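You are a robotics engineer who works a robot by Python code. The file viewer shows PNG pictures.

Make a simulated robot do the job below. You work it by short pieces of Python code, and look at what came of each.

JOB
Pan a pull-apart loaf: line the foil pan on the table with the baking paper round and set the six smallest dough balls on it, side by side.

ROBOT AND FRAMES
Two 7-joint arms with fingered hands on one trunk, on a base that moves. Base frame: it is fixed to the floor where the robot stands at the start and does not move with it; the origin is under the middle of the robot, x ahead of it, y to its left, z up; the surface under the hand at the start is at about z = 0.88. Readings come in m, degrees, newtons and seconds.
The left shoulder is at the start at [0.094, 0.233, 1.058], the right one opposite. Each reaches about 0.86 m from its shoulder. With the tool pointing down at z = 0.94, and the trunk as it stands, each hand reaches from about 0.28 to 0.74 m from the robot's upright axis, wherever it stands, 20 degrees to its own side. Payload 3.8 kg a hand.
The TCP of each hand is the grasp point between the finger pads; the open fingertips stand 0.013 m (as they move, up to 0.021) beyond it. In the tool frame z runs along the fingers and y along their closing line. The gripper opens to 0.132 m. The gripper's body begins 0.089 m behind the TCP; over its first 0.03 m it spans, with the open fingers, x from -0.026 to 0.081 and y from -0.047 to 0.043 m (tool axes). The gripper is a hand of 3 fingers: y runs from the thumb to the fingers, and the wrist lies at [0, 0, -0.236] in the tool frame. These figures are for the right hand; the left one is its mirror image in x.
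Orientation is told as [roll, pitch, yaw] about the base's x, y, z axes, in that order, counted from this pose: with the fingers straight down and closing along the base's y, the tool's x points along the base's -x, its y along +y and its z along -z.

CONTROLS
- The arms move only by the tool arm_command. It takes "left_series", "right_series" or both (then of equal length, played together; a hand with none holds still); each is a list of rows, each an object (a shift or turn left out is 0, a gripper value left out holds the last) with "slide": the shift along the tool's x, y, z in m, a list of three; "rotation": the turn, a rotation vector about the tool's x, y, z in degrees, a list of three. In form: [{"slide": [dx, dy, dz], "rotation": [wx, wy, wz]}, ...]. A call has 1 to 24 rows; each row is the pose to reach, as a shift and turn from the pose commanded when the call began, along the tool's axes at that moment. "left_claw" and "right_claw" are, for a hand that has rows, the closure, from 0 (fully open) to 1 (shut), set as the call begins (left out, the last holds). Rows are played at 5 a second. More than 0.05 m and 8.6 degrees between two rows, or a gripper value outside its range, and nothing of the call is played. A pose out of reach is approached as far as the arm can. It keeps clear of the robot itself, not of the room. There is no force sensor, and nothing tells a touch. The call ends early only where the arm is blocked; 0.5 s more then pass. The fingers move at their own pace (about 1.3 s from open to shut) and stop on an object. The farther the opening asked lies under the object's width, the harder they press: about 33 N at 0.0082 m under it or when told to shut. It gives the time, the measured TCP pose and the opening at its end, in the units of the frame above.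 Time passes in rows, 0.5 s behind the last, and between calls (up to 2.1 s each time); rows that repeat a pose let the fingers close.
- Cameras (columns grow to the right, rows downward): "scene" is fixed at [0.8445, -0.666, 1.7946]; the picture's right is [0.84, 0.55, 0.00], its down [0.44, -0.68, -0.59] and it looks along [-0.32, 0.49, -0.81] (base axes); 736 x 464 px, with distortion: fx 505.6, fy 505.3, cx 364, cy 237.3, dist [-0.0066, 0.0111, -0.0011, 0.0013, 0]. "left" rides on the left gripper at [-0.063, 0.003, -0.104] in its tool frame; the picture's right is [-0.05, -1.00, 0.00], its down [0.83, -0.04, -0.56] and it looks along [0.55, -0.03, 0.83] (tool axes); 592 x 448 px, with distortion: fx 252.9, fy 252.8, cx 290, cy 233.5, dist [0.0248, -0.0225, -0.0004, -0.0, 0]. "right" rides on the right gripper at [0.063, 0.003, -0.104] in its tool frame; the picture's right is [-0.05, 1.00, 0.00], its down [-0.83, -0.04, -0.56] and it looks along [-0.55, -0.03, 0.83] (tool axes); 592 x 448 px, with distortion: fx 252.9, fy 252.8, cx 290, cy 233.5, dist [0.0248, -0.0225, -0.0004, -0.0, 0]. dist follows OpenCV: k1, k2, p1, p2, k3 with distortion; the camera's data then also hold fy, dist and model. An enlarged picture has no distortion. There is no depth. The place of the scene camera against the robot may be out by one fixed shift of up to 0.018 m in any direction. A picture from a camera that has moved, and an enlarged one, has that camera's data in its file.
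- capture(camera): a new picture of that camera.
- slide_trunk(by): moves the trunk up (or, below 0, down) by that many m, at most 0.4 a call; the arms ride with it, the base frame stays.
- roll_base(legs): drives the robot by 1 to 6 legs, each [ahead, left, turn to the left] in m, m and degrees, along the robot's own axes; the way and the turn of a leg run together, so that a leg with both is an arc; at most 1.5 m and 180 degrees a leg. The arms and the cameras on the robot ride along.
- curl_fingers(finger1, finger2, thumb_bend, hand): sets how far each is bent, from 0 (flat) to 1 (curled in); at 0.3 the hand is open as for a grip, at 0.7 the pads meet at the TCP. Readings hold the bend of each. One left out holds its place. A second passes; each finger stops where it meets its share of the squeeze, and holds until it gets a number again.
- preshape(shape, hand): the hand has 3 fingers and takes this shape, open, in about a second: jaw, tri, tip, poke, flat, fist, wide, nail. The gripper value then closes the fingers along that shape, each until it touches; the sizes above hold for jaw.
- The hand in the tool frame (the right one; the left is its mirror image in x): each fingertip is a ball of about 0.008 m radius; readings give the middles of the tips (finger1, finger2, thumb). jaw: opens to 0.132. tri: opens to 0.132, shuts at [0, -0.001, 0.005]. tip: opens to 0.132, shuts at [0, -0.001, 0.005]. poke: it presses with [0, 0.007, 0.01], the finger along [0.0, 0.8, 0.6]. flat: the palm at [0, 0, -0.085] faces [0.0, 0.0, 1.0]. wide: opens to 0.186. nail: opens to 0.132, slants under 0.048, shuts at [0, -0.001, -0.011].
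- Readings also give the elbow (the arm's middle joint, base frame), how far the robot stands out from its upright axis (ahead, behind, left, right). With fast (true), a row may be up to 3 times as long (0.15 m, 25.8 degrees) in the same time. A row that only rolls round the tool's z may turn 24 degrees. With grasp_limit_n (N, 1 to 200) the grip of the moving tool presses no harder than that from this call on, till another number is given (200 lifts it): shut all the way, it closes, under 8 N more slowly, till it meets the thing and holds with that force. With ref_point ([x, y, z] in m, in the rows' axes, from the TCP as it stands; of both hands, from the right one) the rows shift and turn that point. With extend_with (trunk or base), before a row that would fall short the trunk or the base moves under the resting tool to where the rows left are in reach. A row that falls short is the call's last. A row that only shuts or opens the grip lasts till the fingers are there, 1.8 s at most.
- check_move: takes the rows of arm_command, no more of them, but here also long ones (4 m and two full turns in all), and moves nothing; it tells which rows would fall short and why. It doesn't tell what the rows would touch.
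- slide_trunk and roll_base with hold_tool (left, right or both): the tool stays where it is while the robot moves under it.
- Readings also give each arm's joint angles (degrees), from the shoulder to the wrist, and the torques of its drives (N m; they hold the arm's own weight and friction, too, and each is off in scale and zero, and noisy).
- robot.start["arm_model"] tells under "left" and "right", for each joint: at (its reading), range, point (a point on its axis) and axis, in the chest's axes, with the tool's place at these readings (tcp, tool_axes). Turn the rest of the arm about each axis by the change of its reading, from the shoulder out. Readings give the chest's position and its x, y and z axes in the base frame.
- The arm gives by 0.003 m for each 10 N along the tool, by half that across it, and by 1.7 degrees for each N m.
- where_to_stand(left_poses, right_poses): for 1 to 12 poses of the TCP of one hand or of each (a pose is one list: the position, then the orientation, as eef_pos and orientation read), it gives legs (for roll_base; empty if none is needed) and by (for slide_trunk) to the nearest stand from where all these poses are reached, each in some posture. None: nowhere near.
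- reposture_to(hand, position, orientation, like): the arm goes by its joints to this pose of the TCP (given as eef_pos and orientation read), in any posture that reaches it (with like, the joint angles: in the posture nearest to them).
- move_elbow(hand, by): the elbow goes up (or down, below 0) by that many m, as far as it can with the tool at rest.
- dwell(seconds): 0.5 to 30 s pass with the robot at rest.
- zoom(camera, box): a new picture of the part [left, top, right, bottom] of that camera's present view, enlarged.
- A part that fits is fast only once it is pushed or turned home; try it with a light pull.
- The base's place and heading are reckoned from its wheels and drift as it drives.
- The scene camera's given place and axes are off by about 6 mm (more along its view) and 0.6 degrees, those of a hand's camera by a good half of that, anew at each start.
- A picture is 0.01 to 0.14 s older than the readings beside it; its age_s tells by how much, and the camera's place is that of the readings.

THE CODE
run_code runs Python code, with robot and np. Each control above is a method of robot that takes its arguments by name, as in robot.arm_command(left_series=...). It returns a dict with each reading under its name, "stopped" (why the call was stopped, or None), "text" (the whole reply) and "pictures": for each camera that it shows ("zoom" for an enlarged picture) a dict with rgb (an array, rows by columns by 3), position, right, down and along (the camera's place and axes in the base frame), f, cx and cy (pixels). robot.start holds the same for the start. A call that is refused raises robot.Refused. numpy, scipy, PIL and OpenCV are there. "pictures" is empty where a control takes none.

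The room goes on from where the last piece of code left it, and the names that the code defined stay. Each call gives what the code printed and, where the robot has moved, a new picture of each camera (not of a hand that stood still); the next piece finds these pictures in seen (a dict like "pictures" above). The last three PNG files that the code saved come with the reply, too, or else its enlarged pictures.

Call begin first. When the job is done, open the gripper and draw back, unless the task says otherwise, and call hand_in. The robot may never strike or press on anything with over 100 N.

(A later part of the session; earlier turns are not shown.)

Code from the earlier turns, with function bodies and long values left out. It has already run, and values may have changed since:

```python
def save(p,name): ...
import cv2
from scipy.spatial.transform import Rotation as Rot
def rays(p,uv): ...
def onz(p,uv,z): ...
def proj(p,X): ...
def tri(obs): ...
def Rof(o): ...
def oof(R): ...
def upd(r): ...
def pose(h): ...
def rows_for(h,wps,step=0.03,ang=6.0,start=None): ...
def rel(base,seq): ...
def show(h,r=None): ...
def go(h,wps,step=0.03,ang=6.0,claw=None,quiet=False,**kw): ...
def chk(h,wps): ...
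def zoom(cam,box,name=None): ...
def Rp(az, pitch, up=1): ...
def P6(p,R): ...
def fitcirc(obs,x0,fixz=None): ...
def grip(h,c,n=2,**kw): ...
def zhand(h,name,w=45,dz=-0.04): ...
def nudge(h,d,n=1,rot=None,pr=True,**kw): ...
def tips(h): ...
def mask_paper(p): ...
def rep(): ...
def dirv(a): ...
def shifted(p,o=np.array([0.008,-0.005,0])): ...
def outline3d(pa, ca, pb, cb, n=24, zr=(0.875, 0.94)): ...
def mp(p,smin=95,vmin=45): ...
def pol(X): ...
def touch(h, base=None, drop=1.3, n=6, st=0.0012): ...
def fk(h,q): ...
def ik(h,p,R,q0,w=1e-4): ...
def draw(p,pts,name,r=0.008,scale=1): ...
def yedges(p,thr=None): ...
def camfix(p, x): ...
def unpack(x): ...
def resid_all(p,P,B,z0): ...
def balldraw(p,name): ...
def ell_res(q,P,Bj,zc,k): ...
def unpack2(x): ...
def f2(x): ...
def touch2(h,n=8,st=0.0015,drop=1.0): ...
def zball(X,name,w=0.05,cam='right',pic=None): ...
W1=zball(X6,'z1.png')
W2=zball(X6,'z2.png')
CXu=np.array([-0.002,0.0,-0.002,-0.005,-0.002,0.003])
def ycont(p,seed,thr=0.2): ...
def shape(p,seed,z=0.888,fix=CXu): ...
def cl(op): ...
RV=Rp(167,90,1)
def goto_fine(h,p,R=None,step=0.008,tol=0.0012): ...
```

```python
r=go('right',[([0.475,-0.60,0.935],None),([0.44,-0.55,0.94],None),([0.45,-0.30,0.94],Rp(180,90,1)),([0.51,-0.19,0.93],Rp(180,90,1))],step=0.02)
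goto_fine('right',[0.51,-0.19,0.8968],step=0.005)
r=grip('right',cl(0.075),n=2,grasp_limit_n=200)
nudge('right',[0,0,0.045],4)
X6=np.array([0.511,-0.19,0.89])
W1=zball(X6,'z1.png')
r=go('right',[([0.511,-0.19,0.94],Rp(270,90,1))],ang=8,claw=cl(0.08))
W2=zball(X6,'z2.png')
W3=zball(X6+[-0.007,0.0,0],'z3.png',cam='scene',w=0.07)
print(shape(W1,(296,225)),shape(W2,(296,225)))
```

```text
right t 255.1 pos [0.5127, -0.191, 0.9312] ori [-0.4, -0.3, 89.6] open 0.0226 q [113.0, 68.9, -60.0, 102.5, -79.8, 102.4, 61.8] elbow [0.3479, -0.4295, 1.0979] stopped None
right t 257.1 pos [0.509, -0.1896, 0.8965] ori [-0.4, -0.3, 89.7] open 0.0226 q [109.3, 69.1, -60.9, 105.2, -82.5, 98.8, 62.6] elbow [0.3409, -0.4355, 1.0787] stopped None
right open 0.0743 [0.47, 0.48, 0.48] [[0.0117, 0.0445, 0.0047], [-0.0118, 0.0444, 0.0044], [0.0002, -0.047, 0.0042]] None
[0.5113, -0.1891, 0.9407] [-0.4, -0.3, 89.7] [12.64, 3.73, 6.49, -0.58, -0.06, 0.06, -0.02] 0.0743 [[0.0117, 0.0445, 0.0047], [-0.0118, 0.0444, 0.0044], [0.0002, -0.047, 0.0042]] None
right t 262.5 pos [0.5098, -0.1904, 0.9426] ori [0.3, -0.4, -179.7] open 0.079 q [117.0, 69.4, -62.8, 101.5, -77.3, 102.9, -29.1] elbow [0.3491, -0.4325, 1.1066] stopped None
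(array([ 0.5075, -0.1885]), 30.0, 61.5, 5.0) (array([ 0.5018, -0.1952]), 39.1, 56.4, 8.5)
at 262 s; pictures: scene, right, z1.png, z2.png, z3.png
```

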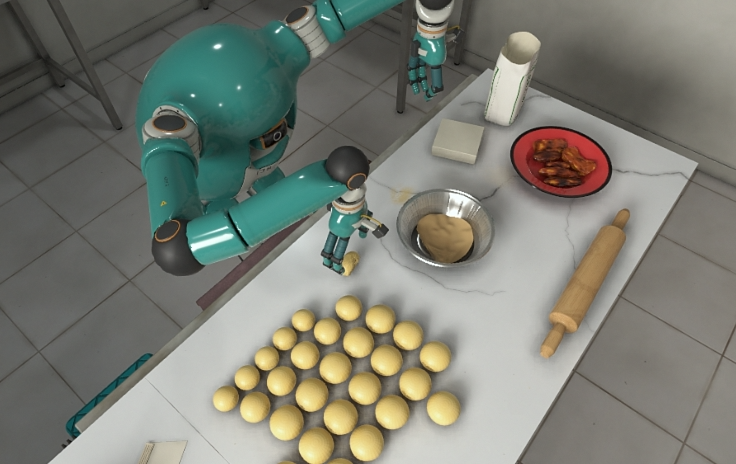

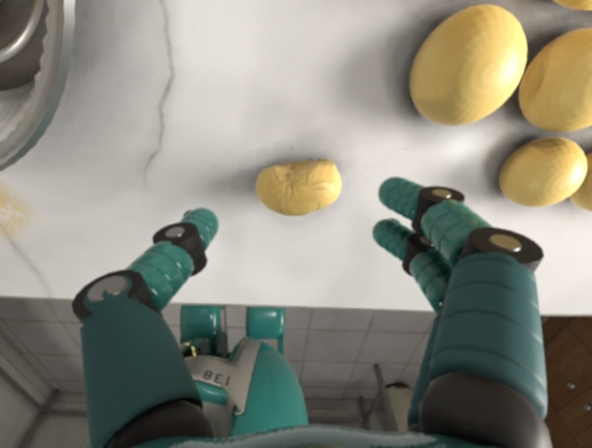

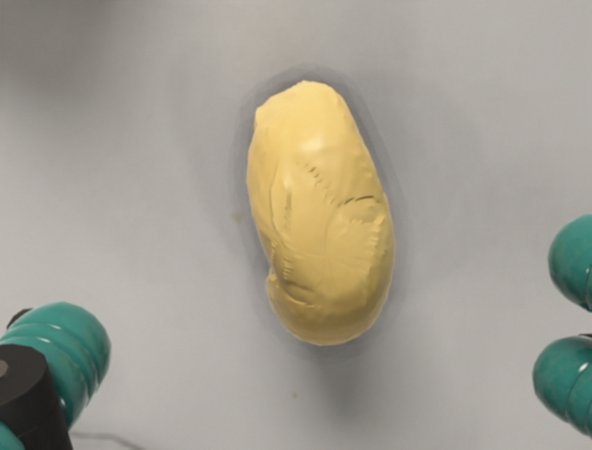

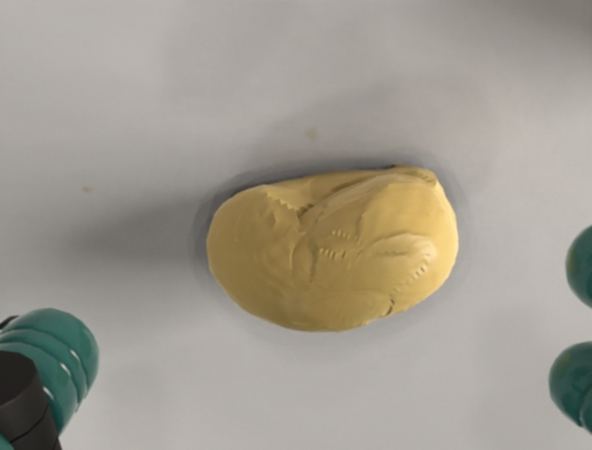

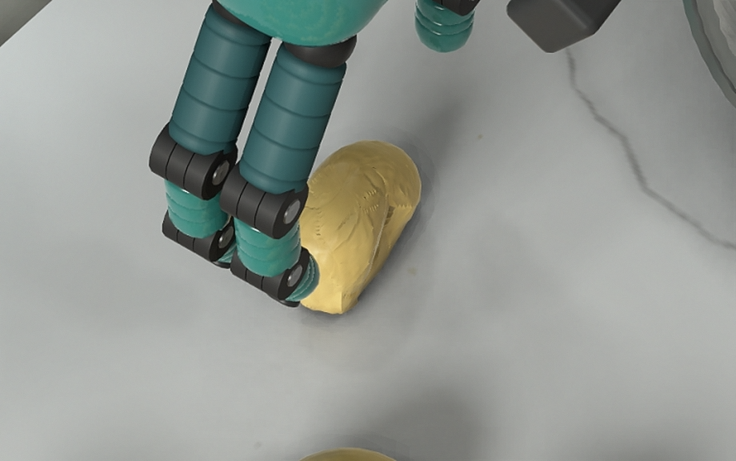

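```python
RV=Rp(276,90,1)
r=go('right',[([0.5075,-0.194,0.93],RV)],claw=cl(0.07))
goto_fine('right',[0.5075,-0.194,0.899],RV,step=0.006)
r=grip('right',cl(0.056),n=2)
a=zoom('right',[190,130,410,300],'z1.png')
r=grip('right',cl(0.046),n=4,grasp_limit_n=4)
a=zoom('right',[190,130,410,300],'z2.png')
r=grip('right',cl(0.039),n=4,grasp_limit_n=4)
a=zoom('right',[190,130,410,300],'z3.png')
```

```text
right t 263.1 pos [0.5089, -0.1957, 0.9268] ori [-0.2, 0.3, -174.5] open 0.0679 q [114.7, 70.7, -62.4, 103.9, -78.5, 100.9, -34.3] elbow [0.3395, -0.436, 1.1] stopped None
right t 264.9 pos [0.5086, -0.1942, 0.9] ori [0.0, -0.2, -174.0] open 0.0691 q [111.8, 70.2, -63.3, 104.9, -80.8, 98.5, -34.5] elbow [0.3439, -0.4387, 1.0868] stopped None
right open 0.0556 [0.53, 0.53, 0.53] [[0.0123, 0.0351, 0.0049], [-0.0128, 0.0361, 0.0045], [0.0008, -0.037, 0.0041]] None
right open 0.0425 [0.57, 0.57, 0.57] [[0.0114, 0.0294, 0.0052], [-0.0118, 0.0291, 0.0048], [0.0001, -0.0284, 0.004]] None
right open 0.0371 [0.59, 0.59, 0.59] [[0.0118, 0.0271, 0.0049], [-0.0118, 0.0255, 0.0052], [0.0003, -0.0264, 0.0033]] None
at 269 s; pictures: scene, right, z1.png, z2.png, z3.png
```

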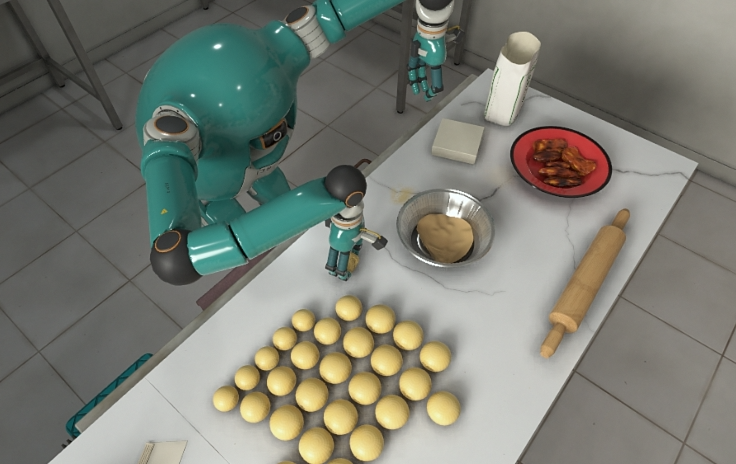

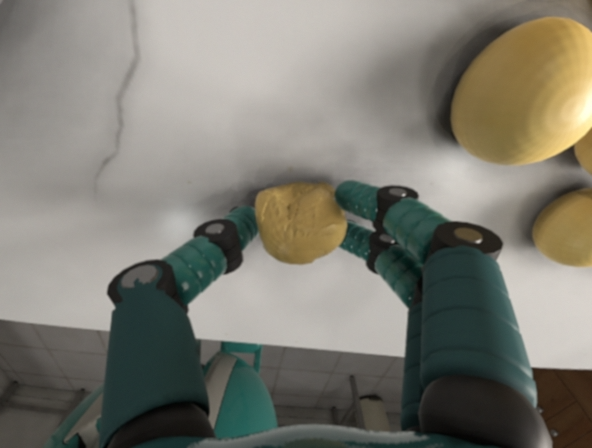

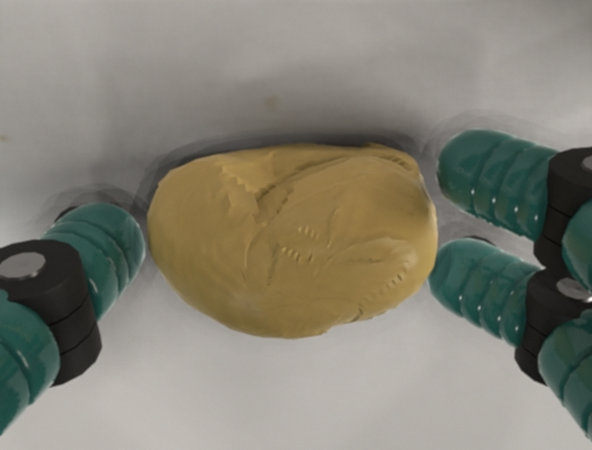

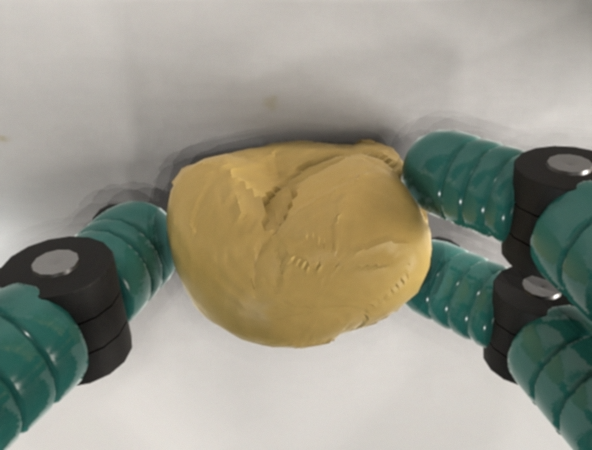

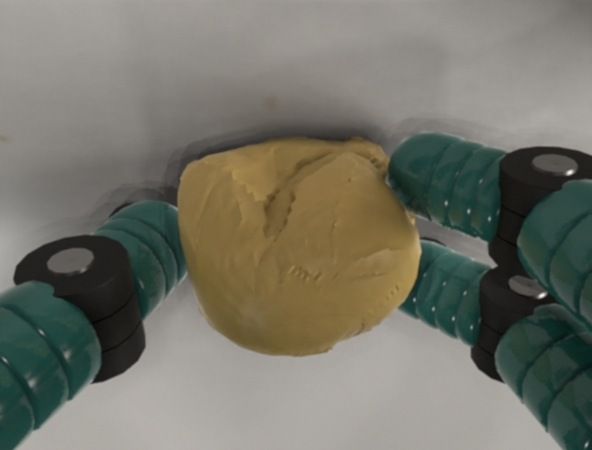

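```python
r=grip('right',cl(0.08),n=2,grasp_limit_n=200)
nudge('right',[0,0,0.045],4)
X6=np.array([0.508,-0.194,0.89])
W2=zball(X6,'z2.png')
r=go('right',[([0.508,-0.194,0.945],Rp(186,90,1))],ang=8)
W1=zball(X6,'z1.png')
r=go('right',[([0.49,-0.21,0.96],Rp(186,90,1))],ang=8)
W3=zball(X6+[-0.007,0.0,0],'z3.png',cam='scene',w=0.07)
print(shape(W1,(296,225)),shape(W2,(296,225)))
```

```text
right open 0.0791 [0.46, 0.46, 0.47] [[0.0121, 0.0473, 0.0056], [-0.0118, 0.0477, 0.0055], [-0.0003, -0.0492, 0.0037]] None
[0.5082, -0.1934, 0.9447] [0.0, -0.2, -174.0] [12.9, 3.27, 6.51, -0.24, -0.04, 0.02, 0.07] 0.0792 [[0.0121, 0.0473, 0.0056], [-0.0118, 0.0477, 0.0055], [-0.0003, -0.0492, 0.0037]] None
right t 274.2 pos [0.5074, -0.1938, 0.9463] ori [0.1, 0.1, 96.0] open 0.0792 q [122.0, 71.6, -68.9, 102.4, -74.6, 99.9, 54.5] elbow [0.3401, -0.4337, 1.124] stopped None
right t 274.9 pos [0.4898, -0.209, 0.9579] ori [-0.2, 0.1, 96.2] open 0.0792 q [122.4, 75.6, -67.4, 105.7, -72.7, 101.1, 54.5] elbow [0.3228, -0.4504, 1.1293] stopped None
(array([ 0.5067, -0.1907]), 32.1, 57.3, 5.6) (array([ 0.5035, -0.1954]), 40.5, 51.0, 8.6)
at 275 s; pictures: scene, right, z2.png, z1.png, z3.png
```

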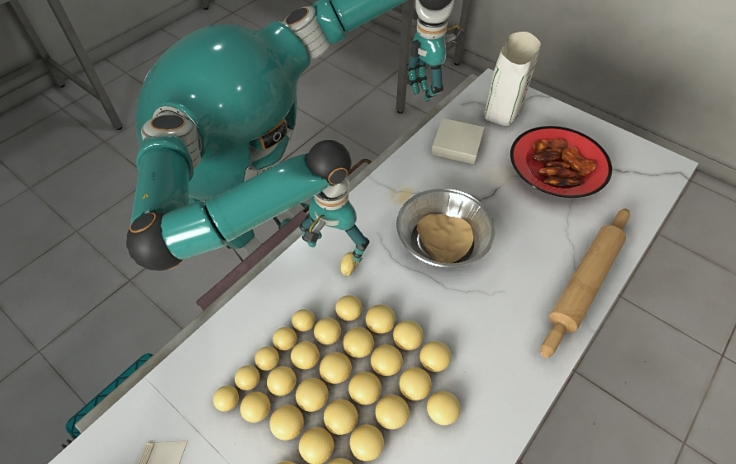

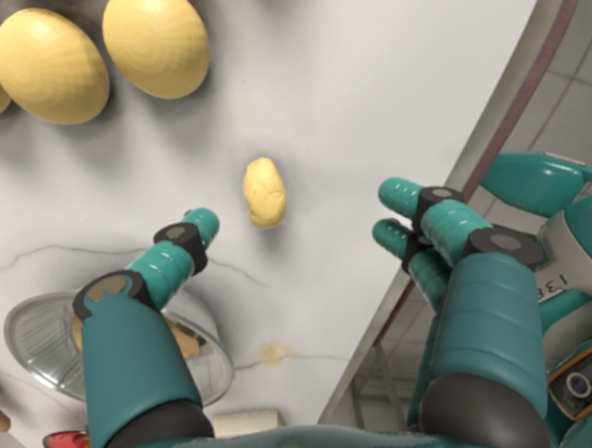

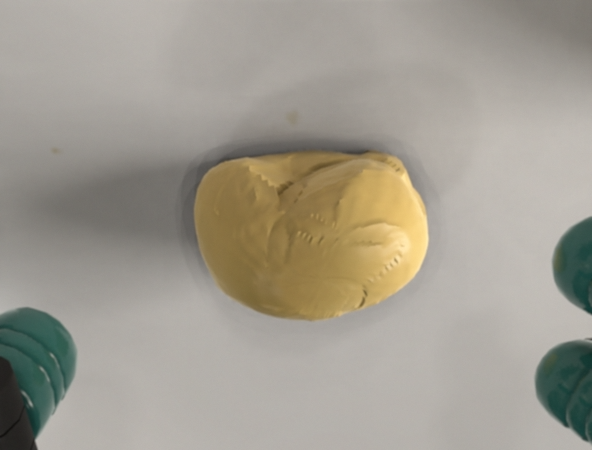

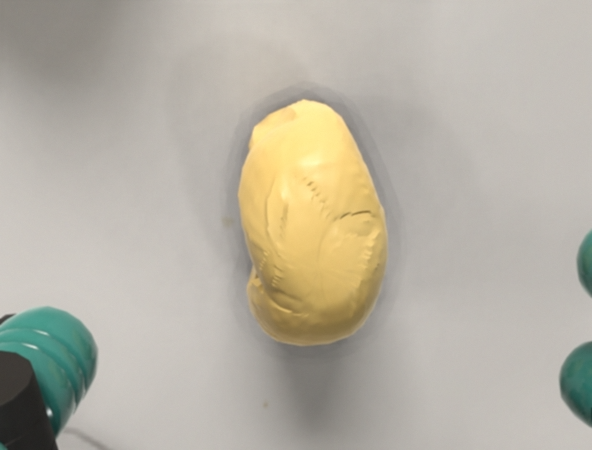

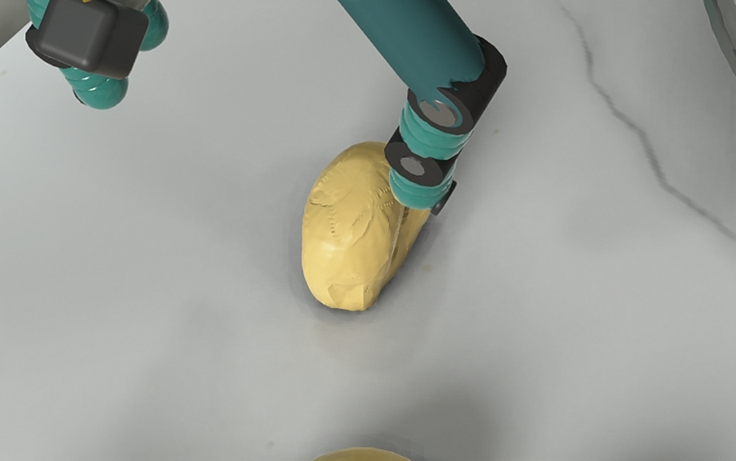

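```python
RV=Rp(277,90,1)
r=go('right',[([0.5065,-0.195,0.935],RV)],claw=cl(0.066),ang=8)
goto_fine('right',[0.5065,-0.195,0.900],RV,step=0.006)
r=grip('right',cl(0.05),n=2)
r=grip('right',cl(0.028),n=5,grasp_limit_n=5)
r=upd(robot.dwell(seconds=1.0)); print(r['right_opening'])
a=zoom('right',[190,130,410,300],'z1.png')
r=grip('right',cl(0.066),n=2,grasp_limit_n=200)
r=upd(robot.dwell(seconds=1.0))
a=zoom('right',[190,130,410,300],'z2.png'); print(shape(a,(296,225),z=0.894))
```

```text
right t 277.7 pos [0.5061, -0.1957, 0.9353] ori [0.0, -0.1, -172.7] open 0.0651 q [113.7, 70.2, -60.6, 103.3, -78.6, 102.7, -35.9] elbow [0.3451, -0.4367, 1.0966] stopped None
right t 279.5 pos [0.5057, -0.1952, 0.8989] ori [-0.2, 0.4, -173.4] open 0.0651 q [110.7, 70.6, -63.0, 105.9, -81.2, 97.8, -34.9] elbow [0.3395, -0.4413, 1.092] stopped None
right open 0.0494 [0.55, 0.55, 0.55] [[0.0127, 0.0332, 0.0049], [-0.0121, 0.0327, 0.0053], [-0.0002, -0.0348, 0.0042]] None
right open 0.0307 [0.6, 0.62, 0.61] [[0.0128, 0.024, 0.0044], [-0.012, 0.022, 0.0054], [0.0, -0.0225, 0.0026]] None
0.0284
right open 0.0657 [0.5, 0.5, 0.5] [[0.0118, 0.0417, 0.0046], [-0.0114, 0.0411, 0.0051], [0.0002, -0.0417, 0.0043]] None
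(array([ 0.5047, -0.1963]), 50.3, 41.3, 20.2)
at 285 s; pictures: scene, right, z1.png, z2.png
```

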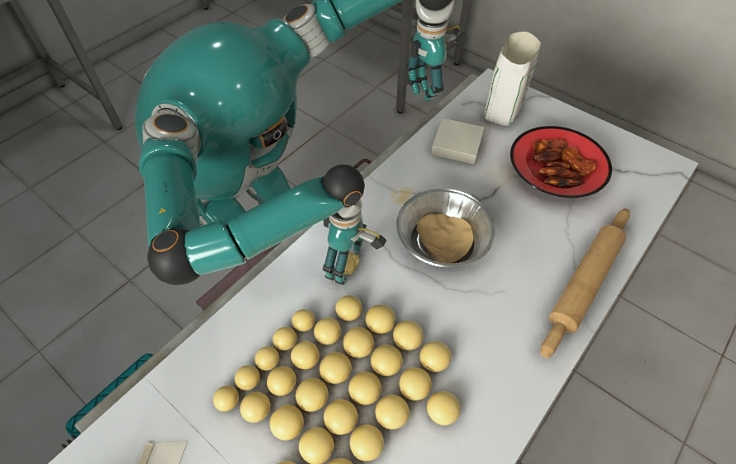

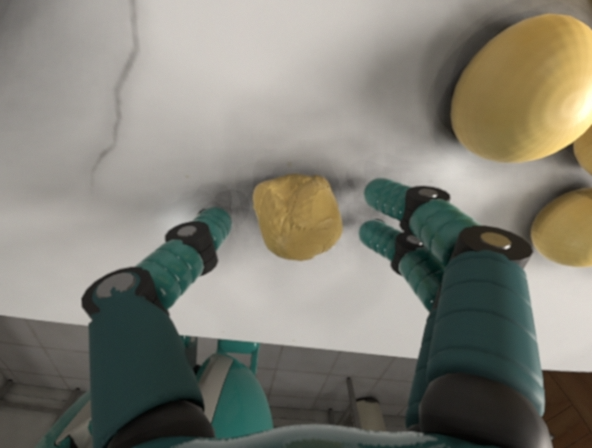

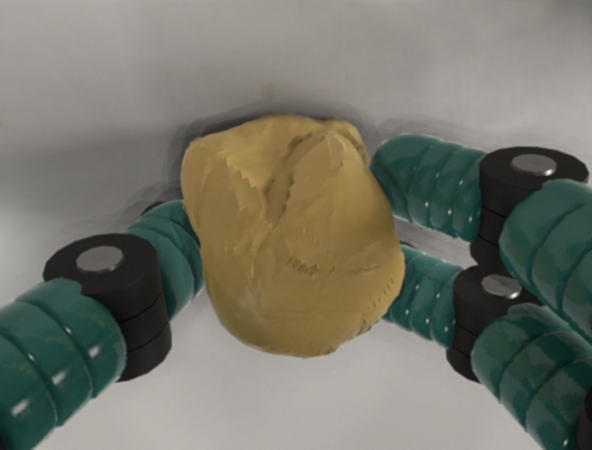

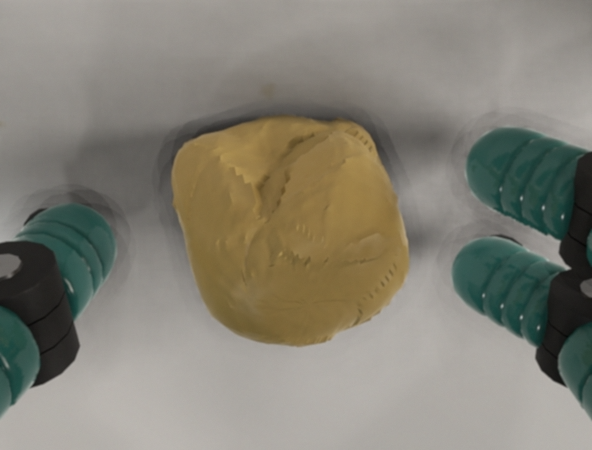

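```python
nudge('right',[0,0,0.05],4)
X6=np.array([0.507,-0.195,0.893])
W2=zball(X6,'z2.png')
r=go('right',[([0.507,-0.195,0.95],Rp(190,90,1))],ang=8)
W1=zball(X6,'z1.png')
r=go('right',[([0.47,-0.22,0.97],Rp(190,90,1))],ang=8)
W3=zball(X6+[-0.007,0.0,0],'z3.png',cam='scene',w=0.07)
print(shape(W1,(296,225),z=0.895),shape(W2,(296,225),z=0.895))
```

```text
[0.5058, -0.1951, 0.95] [-0.2, 0.3, -173.2] [12.83, 3.33, 6.6, -0.27, 0.01, 0.1, 0.06] 0.0657 [[0.0118, 0.0417, 0.0046], [-0.0114, 0.0411, 0.0051], [0.0002, -0.0417, 0.0043]] None
right t 289.0 pos [0.5087, -0.1965, 0.9508] ori [0.1, 0.1, 100.1] open 0.0657 q [120.6, 71.2, -66.6, 101.9, -75.2, 101.4, 50.4] elbow [0.3437, -0.4348, 1.1216] stopped None
right t 289.9 pos [0.4684, -0.216, 0.9704] ori [0.0, 0.1, 100.1] open 0.0658 q [120.8, 78.1, -64.5, 109.9, -71.1, 102.2, 52.7] elbow [0.3099, -0.4593, 1.1344] stopped None
(array([ 0.5065, -0.192 ]), 34.0, 49.2, 6.0) (array([ 0.5058, -0.1982]), 43.8, 40.0, 17.0)
at 290 s; pictures: scene, right, z2.png, z1.png, z3.png
```

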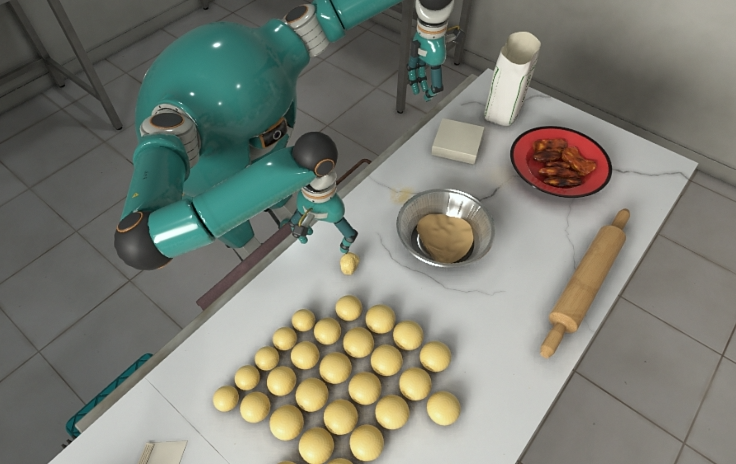

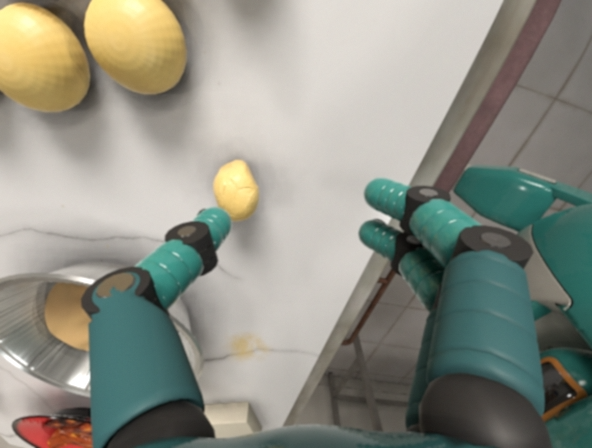

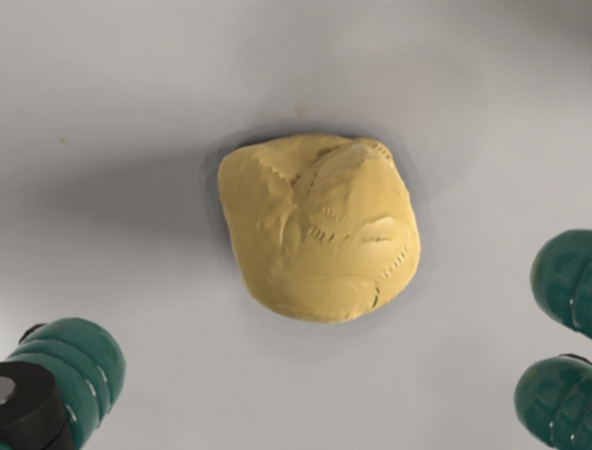

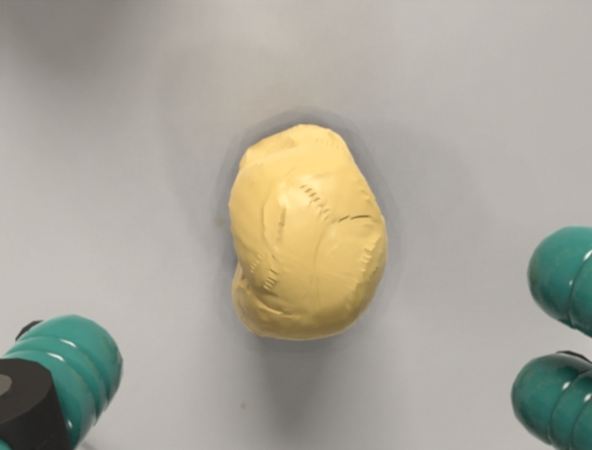

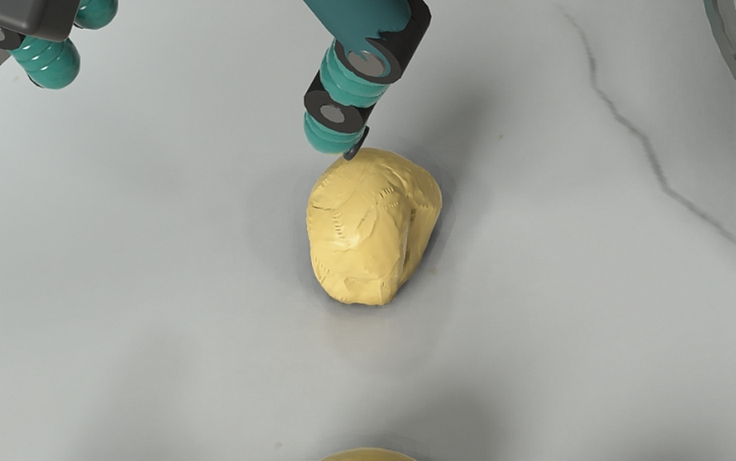

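```python
r=go('right',[([0.47,-0.50,0.99],Rp(170,90,1))],step=0.03)
Rside=Rot.from_euler('x',-42,degrees=True).as_matrix()@Rof([0,0,90]); print(Rside)
wp=[([0.46,0.0,1.0],Rot.from_euler('x',-25,degrees=True).as_matrix()@Rof([0,0,90])),([0.475,-0.11,0.925],Rside)]
r=chk('left',wp)
if 'every row' in r['text']:
    r=go('left',wp,step=0.02,claw=0.0)
    LS=robot.capture(camera='left')['pictures']['left']
    WS=zball([0.51,-0.25,0.895],'z1.png',cam='left',w=0.07,pic=LS)
```

```text
right t 292.4 pos [0.4695, -0.5015, 0.9887] ori [0.4, -0.2, 79.7] open 0.0658 q [108.8, 103.9, -61.7, 85.7, -76.1, 106.4, 22.0] elbow [0.1866, -0.5364, 1.1357] stopped None
[[-0.     -1.      0.    ]
 [-0.7431  0.     -0.6691]
 [ 0.6691 -0.     -0.7431]]
every row is in reach
left fingertips at the last pose, as now bent (base frame): [[0.461, -0.105, 0.916], [0.46, -0.122, 0.932], [0.492, -0.113, 0.924]]
left t 296.3 pos [0.4766, -0.1108, 0.9274] ori [-0.1, 41.9, 89.8] open 0.1321 q [121.5, 51.0, -76.3, 104.3, -72.2, 48.3, 76.7] elbow [0.3986, 0.3372, 1.101] stopped None
at 296 s; pictures: scene, right, left, z1.png
```

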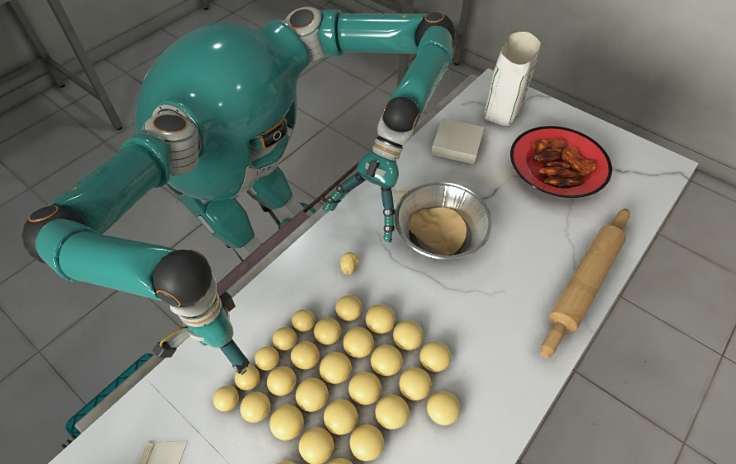

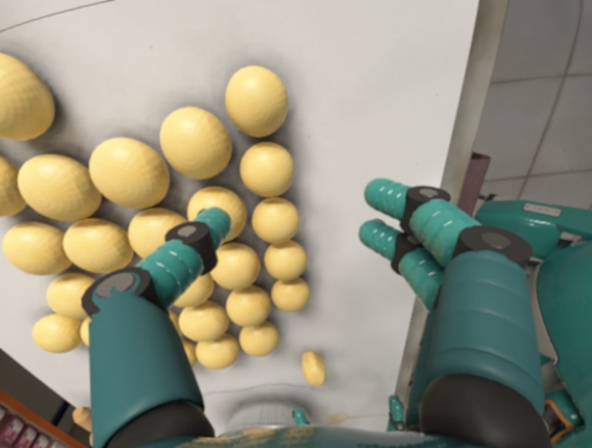

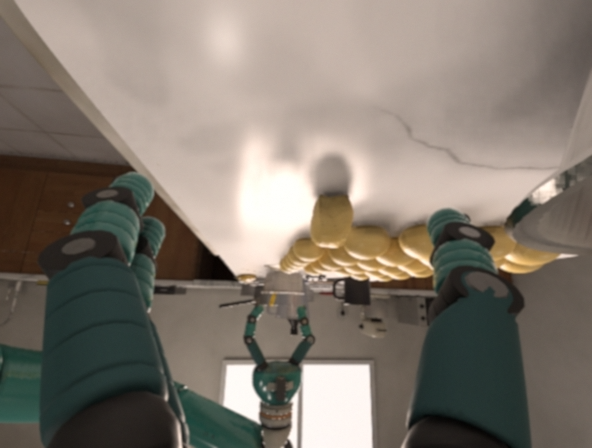

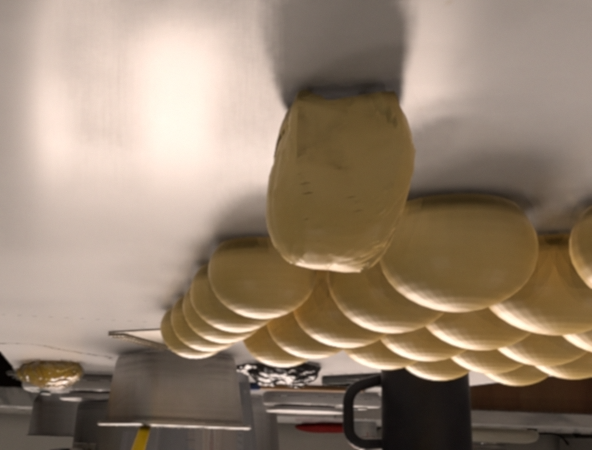

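```python
ZS=zoom('scene',[360,160,510,275],'z1.png')
a=zoom('left',[400,120,592,330],'z2.png')
print(tips('left'))
```

```text
[[ 0.4024 -0.1054  0.9153]
 [ 0.4029 -0.1238  0.9323]
 [ 0.5514 -0.1135  0.9245]]
at 296 s; pictures: z1.png, z2.png
```

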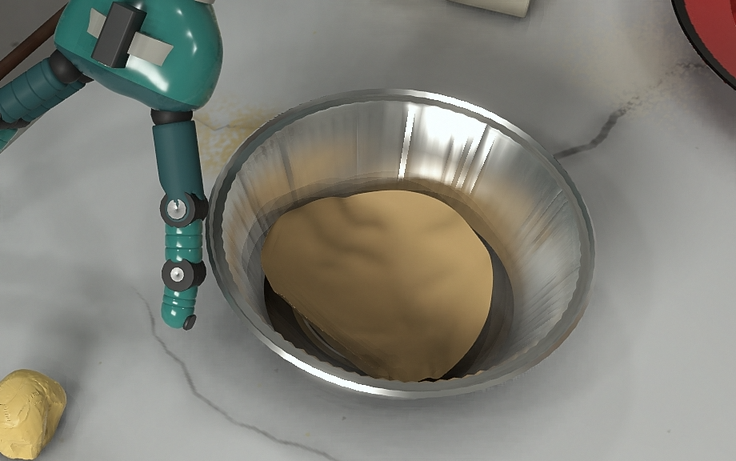

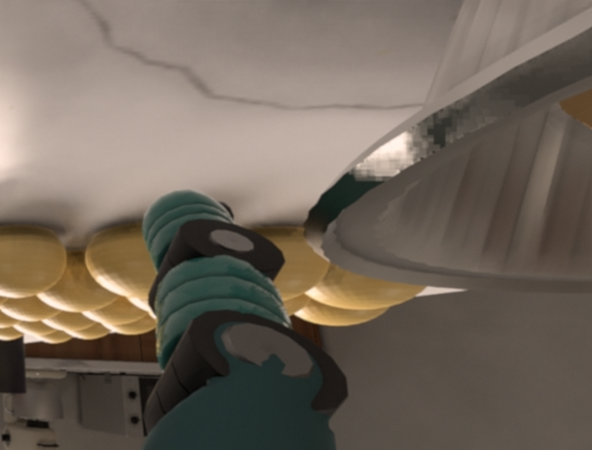

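```python
grip('left',0.8)
r=go('left',[([0.46,-0.09,0.99],None),([0.44,0.05,1.04],Rot.from_euler('x',-20,degrees=True).as_matrix()@Rof([0,0,90])),([0.43,0.22,1.05],Rp(150,90,1))],step=0.025)
ZS=zoom('scene',[385,175,505,275],'z1.png')
# heights from the side view
for nm,uvt,uvb,y in [('piece',(325,270),(345,93),-0.195),('s1',(265,320),(262,238),-0.3516),('m1',(455,312),(455,194),-0.2815)]:
    d1=rays(WS,uvt)[0]; X=WS['position']+d1*(y-WS['position'][1])/d1[1]; print(nm,X,onz(WS,uvb,0.88))
```

```text
left open 0.0264 [0.62, 0.62, 0.62] [[-0.0119, 0.0214, 0.0053], [0.0122, 0.0206, 0.0057], [-0.0004, -0.0224, 0.0038]] None
left t 302.9 pos [0.4272, 0.2212, 1.0503] ori [-0.2, 0.2, 60.0] open 0.0266 q [136.9, 82.0, -69.4, 109.8, -59.6, 107.7, 34.6] elbow [0.2809, 0.4642, 1.1806] stopped None
piece [ 0.5085 -0.195   0.9194] [ 0.5106 -0.18    0.88  ]
s1 [ 0.5115 -0.3516  0.9093] [ 0.5071 -0.3275  0.88  ]
m1 [ 0.5685 -0.2815  0.9141] [ 0.5615 -0.2562  0.88  ]
at 303 s; pictures: scene, left, z1.png
```

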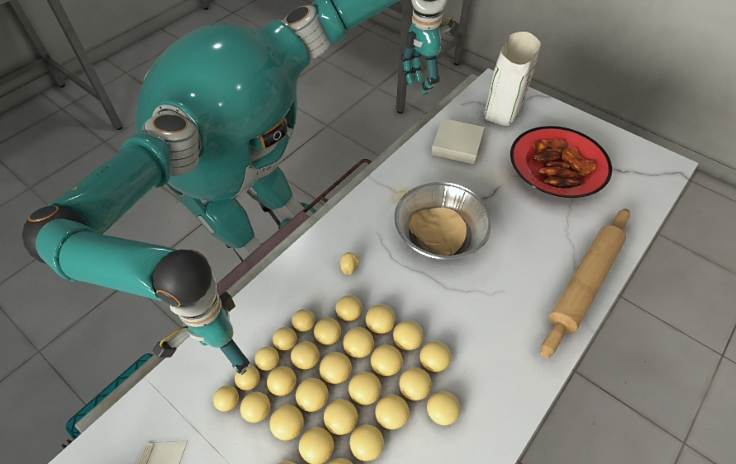

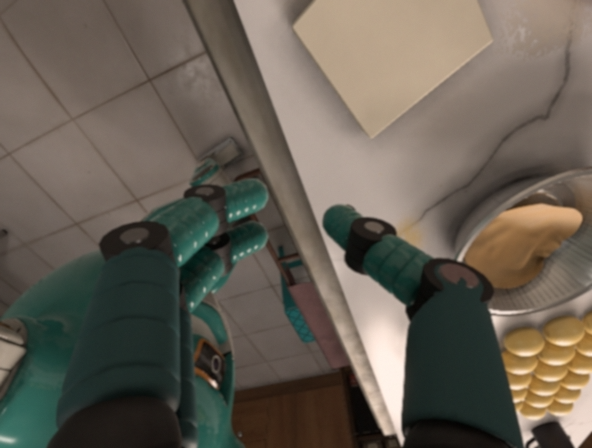

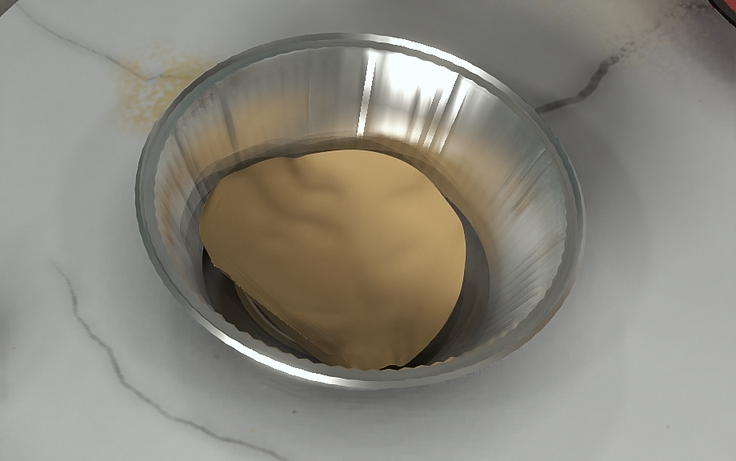

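```python
print('scene pan now',fitcirc([(ZS,[(135,197),(586,232),(355,33),(365,391),(200,326),(520,346),(200,80),(520,103)])],[0.63,-0.02,0.1,0.94],0.94))
grip('right',cl(0.004))
RV=Rp(190,89,1)
r=go('right',[([0.47,-0.3,0.99],RV),([0.5075,-0.1955,0.95],RV)],step=0.03)
goto_fine('right',[0.5075,-0.1955,0.935],RV); print(tips('right'))
a=zoom('right',[190,100,410,290],'z1.png')
nudge('right',[0,0,-0.009],4); print(tips('right'))
a=zoom('right',[190,100,410,290],'z2.png')
W3=zball(X6+[-0.007,0.0,0.01],'z3.png',cam='scene',w=0.07)
```

```text
scene pan now (array([ 0.6205, -0.0142,  0.1043]), np.float64(0.0020685203306367167))
right open 0.004 [0.69, 0.69, 0.69] [[0.0122, 0.0095, 0.0052], [-0.0124, 0.0102, 0.005], [-0.0001, -0.0098, 0.0042]] None
right t 308.1 pos [0.5054, -0.1959, 0.9474] ori [1.2, 0.2, 100.1] open 0.0037 q [119.2, 70.8, -66.7, 101.6, -75.3, 101.4, 50.0] elbow [0.3414, -0.4319, 1.1211] stopped None
right t 308.9 pos [0.5077, -0.1956, 0.9345] ori [0.8, -0.1, 100.2] open 0.0037 q [117.7, 70.8, -67.0, 102.3, -76.5, 99.7, 49.9] elbow [0.3373, -0.4345, 1.1154] stopped None
[[ 0.5004 -0.2093  0.9294]
 [ 0.4954 -0.1852  0.9297]
 [ 0.5185 -0.193   0.9301]]
[0.5083, -0.1956, 0.9272] [0.7, -0.2, 100.4] [12.27, 3.97, 6.44, -0.42, 0.04, 0.08, 0.01] 0.0039 [[0.0122, 0.0095, 0.0052], [-0.0124, 0.0102, 0.005], [-0.0006, -0.0111, 0.0042]] None
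[[ 0.5011 -0.2093  0.9221]
 [ 0.496  -0.1852  0.9224]
 [ 0.5191 -0.193   0.9229]]
at 310 s; pictures: scene, right, z1.png, z2.png, z3.png
```

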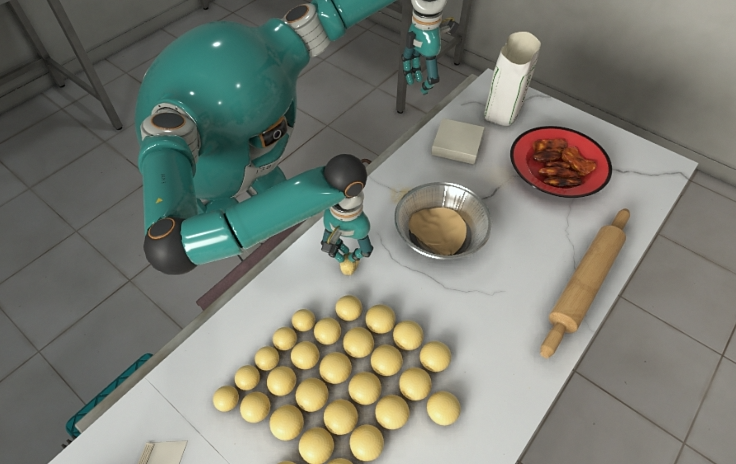

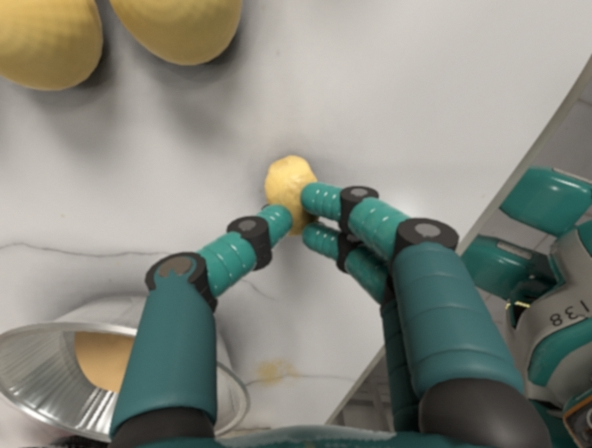

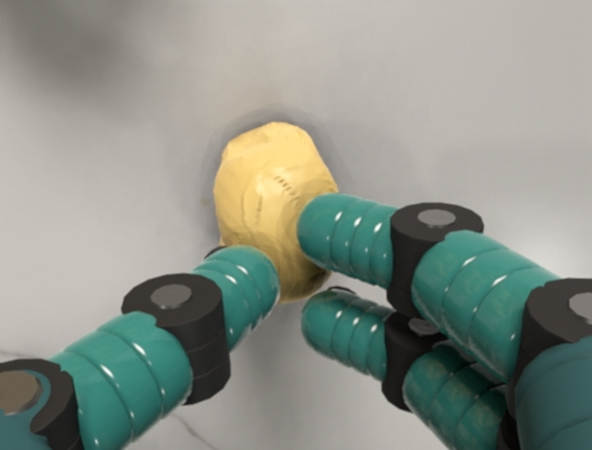

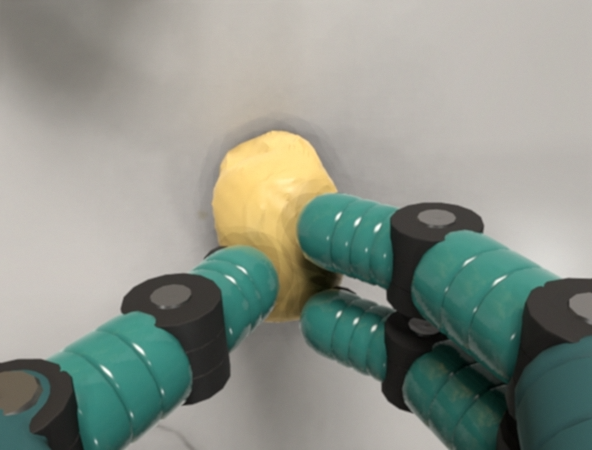

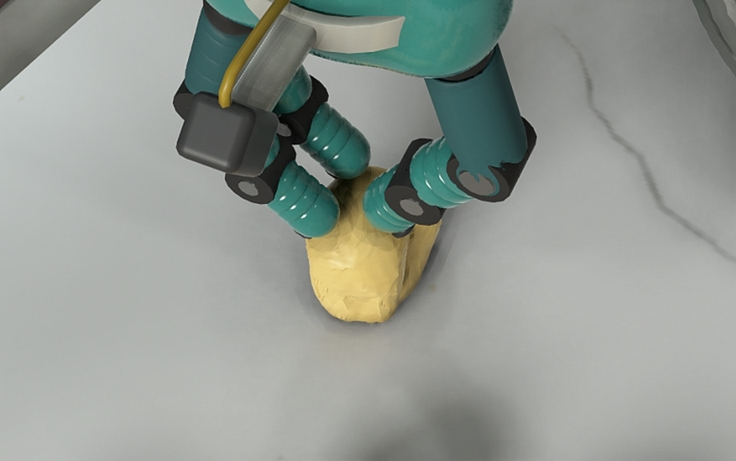

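```python
PC=np.array([0.628,-0.0107,0.882])
nudge('right',[0,0,0.009],2)
grip('right',1.0,n=3,grasp_limit_n=10)
nudge('right',[-0.0005,0,-0.016],6); print(tips('right'))
a=zoom('right',[190,100,410,290],'z1.png')
nudge('right',[0,0,-0.004],3); print(tips('right'))
r=upd(robot.dwell(seconds=0.8))
W3=zball(X6+[-0.007,0.0,0.01],'z2.png',cam='scene',w=0.07)
nudge('right',[0,0,0.035],5)
grip('right',cl(0.066),grasp_limit_n=200)
W1=zball(X6,'z3.png'); print(shape(W1,(296,225),z=0.892))
```

```text
[0.5088, -0.1949, 0.9355] [0.7, -0.2, 100.4] [12.89, 2.97, 6.53, -0.74, -0.04, 0.11, 0.02] 0.0045 [[0.0122, 0.0095, 0.0052], [-0.0124, 0.0102, 0.005], [-0.0006, -0.0111, 0.0042]] None
right open 0.0 [0.72, 0.72, 0.7] [[0.0124, 0.0032, 0.0035], [-0.0113, 0.003, 0.0041], [-0.0003, -0.004, 0.0032]] None
[0.5094, -0.1963, 0.9217] [0.7, -0.2, 100.4] [11.38, 3.9, 6.05, -0.1, 0.05, 0.02, 0.06] 0.0 [[0.0126, 0.0017, 0.0036], [-0.0122, 0.0017, 0.0039], [0.0001, -0.0019, 0.0021]] None
[[ 0.51   -0.209   0.9181]
 [ 0.5055 -0.1846  0.9179]
 [ 0.5113 -0.1961  0.9196]]
[0.5098, -0.1954, 0.9175] [0.7, -0.2, 100.4] [11.15, 3.85, 5.71, -0.37, -0.06, 0.0, 0.01] 0.0 [[0.0126, 0.0017, 0.0036], [-0.0122, 0.0013, 0.0041], [0.0001, -0.0019, 0.0021]] None
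[[ 0.5104 -0.2081  0.9139]
 [ 0.5063 -0.1836  0.9135]
 [ 0.5117 -0.1952  0.9154]]
[0.51, -0.1955, 0.9513] [0.7, -0.2, 100.4] [12.75, 3.03, 6.3, -0.61, -0.07, 0.06, 0.04] 0.0 [[0.0117, 0.0027, 0.0057], [-0.012, 0.0012, 0.0045], [-0.0003, -0.003, 0.0022]] None
right open 0.0656 [0.5, 0.5, 0.5] [[0.0129, 0.0406, 0.0049], [-0.0115, 0.0405, 0.0058], [0.0003, -0.0421, 0.0041]] None
(array([ 0.5062, -0.1925]), 36.9, 52.5, 5.9)
at 318 s; pictures: scene, right, z1.png, z2.png, z3.png
```

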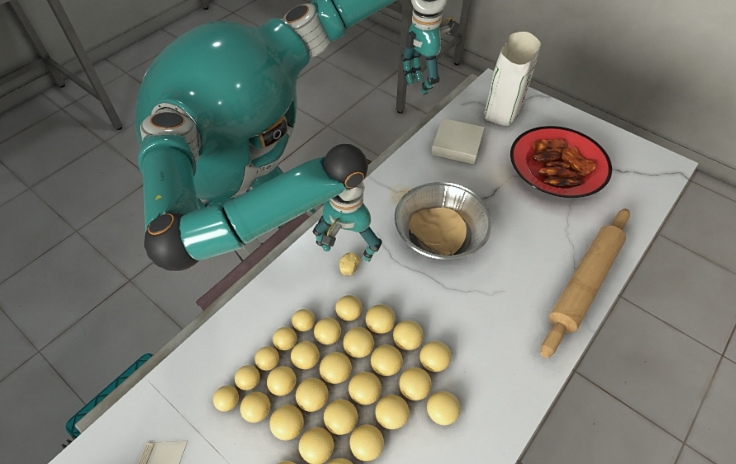

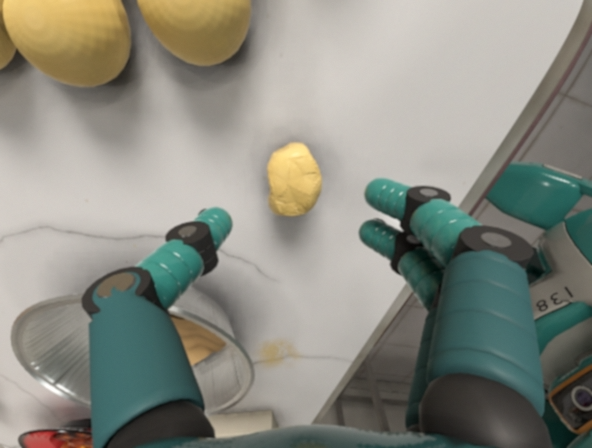

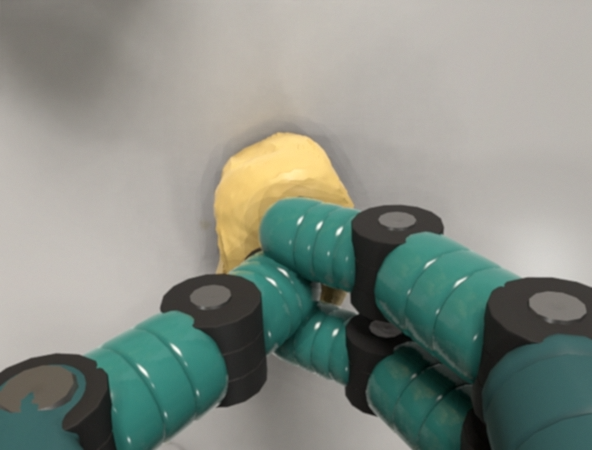

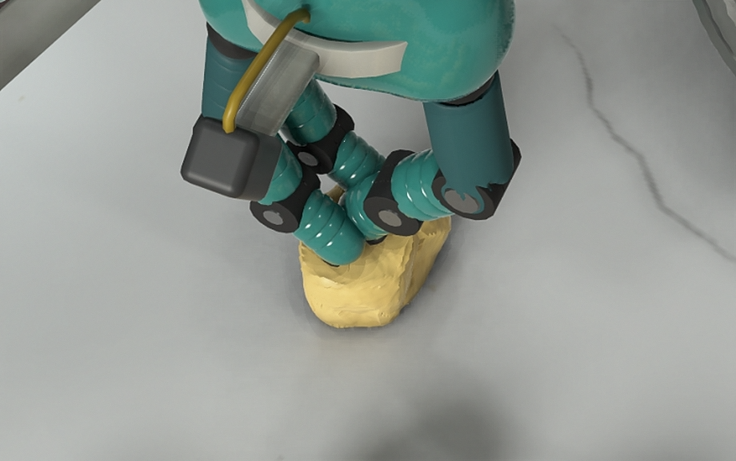

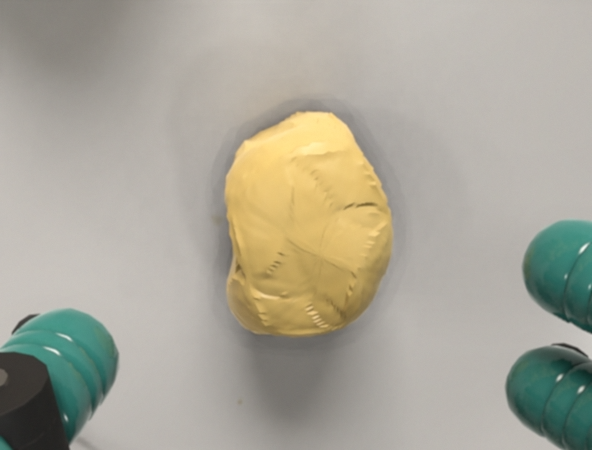

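```python
RV=Rp(279,90,1)
r=go('right',[([0.5062,-0.196,0.94],RV)],claw=cl(0.066),ang=8)
W2=zball(X6,'z1.png'); print(shape(W2,(296,225),z=0.892))
goto_fine('right',[0.506,-0.1965,0.8995],RV,step=0.006)
r=grip('right',cl(0.048),n=2)
r=grip('right',cl(0.031),n=5,grasp_limit_n=4)
r=grip('right',cl(0.066),n=2,grasp_limit_n=200)
nudge('right',[0,0,0.045],4)
W2=zball(X6,'z2.png'); print(shape(W2,(296,225),z=0.892))
r=go('right',[([0.53,-0.15,1.0],Rp(230,90,1)),([0.615,-0.05,0.99],Rp(180,88,1))],step=0.02,ang=8,claw=0.3)
RC=robot.capture(camera='right')['pictures']['right']
a2=zoom('right',[170,90,400,290],'z3.png')
```

```text
right t 320.7 pos [0.5051, -0.1968, 0.9407] ori [0.1, -0.1, -171.4] open 0.0657 q [114.1, 70.2, -60.0, 103.2, -78.2, 103.6, -37.1] elbow [0.344, -0.437, 1.1009] stopped None
(array([ 0.5056, -0.1969]), 44.7, 45.9, 12.4)
right t 322.5 pos [0.506, -0.1973, 0.8996] ori [0.3, -0.2, -171.0] open 0.0659 q [111.0, 70.5, -62.8, 105.3, -81.0, 98.7, -37.4] elbow [0.3419, -0.4399, 1.0872] stopped None
right open 0.0469 [0.56, 0.56, 0.56] [[0.0122, 0.0312, 0.0047], [-0.0118, 0.0319, 0.0051], [0.0004, -0.0328, 0.0039]] None
right open 0.0298 [0.6, 0.61, 0.61] [[0.0115, 0.0246, 0.0053], [-0.0117, 0.0227, 0.0047], [0.0, -0.0235, 0.0043]] None
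right open 0.0653 [0.5, 0.5, 0.5] [[0.012, 0.0402, 0.0051], [-0.0121, 0.0418, 0.0046], [0.0005, -0.0421, 0.0039]] None
[0.5052, -0.1959, 0.9442] [0.2, -0.1, -171.1] [12.45, 4.15, 6.57, -0.4, -0.03, 0.03, -0.01] 0.0654 [[0.0116, 0.0412, 0.0051], [-0.0121, 0.0418, 0.0046], [0.0005, -0.0421, 0.0039]] None
(array([ 0.5056, -0.1988]), 47.1, 41.7, 18.0)
right t 331.3 pos [0.6149, -0.0501, 0.9911] ori [2.2, -0.1, 90.1] open 0.091 q [135.0, 35.9, -79.0, 50.7, -74.6, 103.5, 46.0] elbow [0.3999, -0.239, 1.1579] stopped None
at 331 s; pictures: scene, right, z1.png, z2.png, z3.png
```

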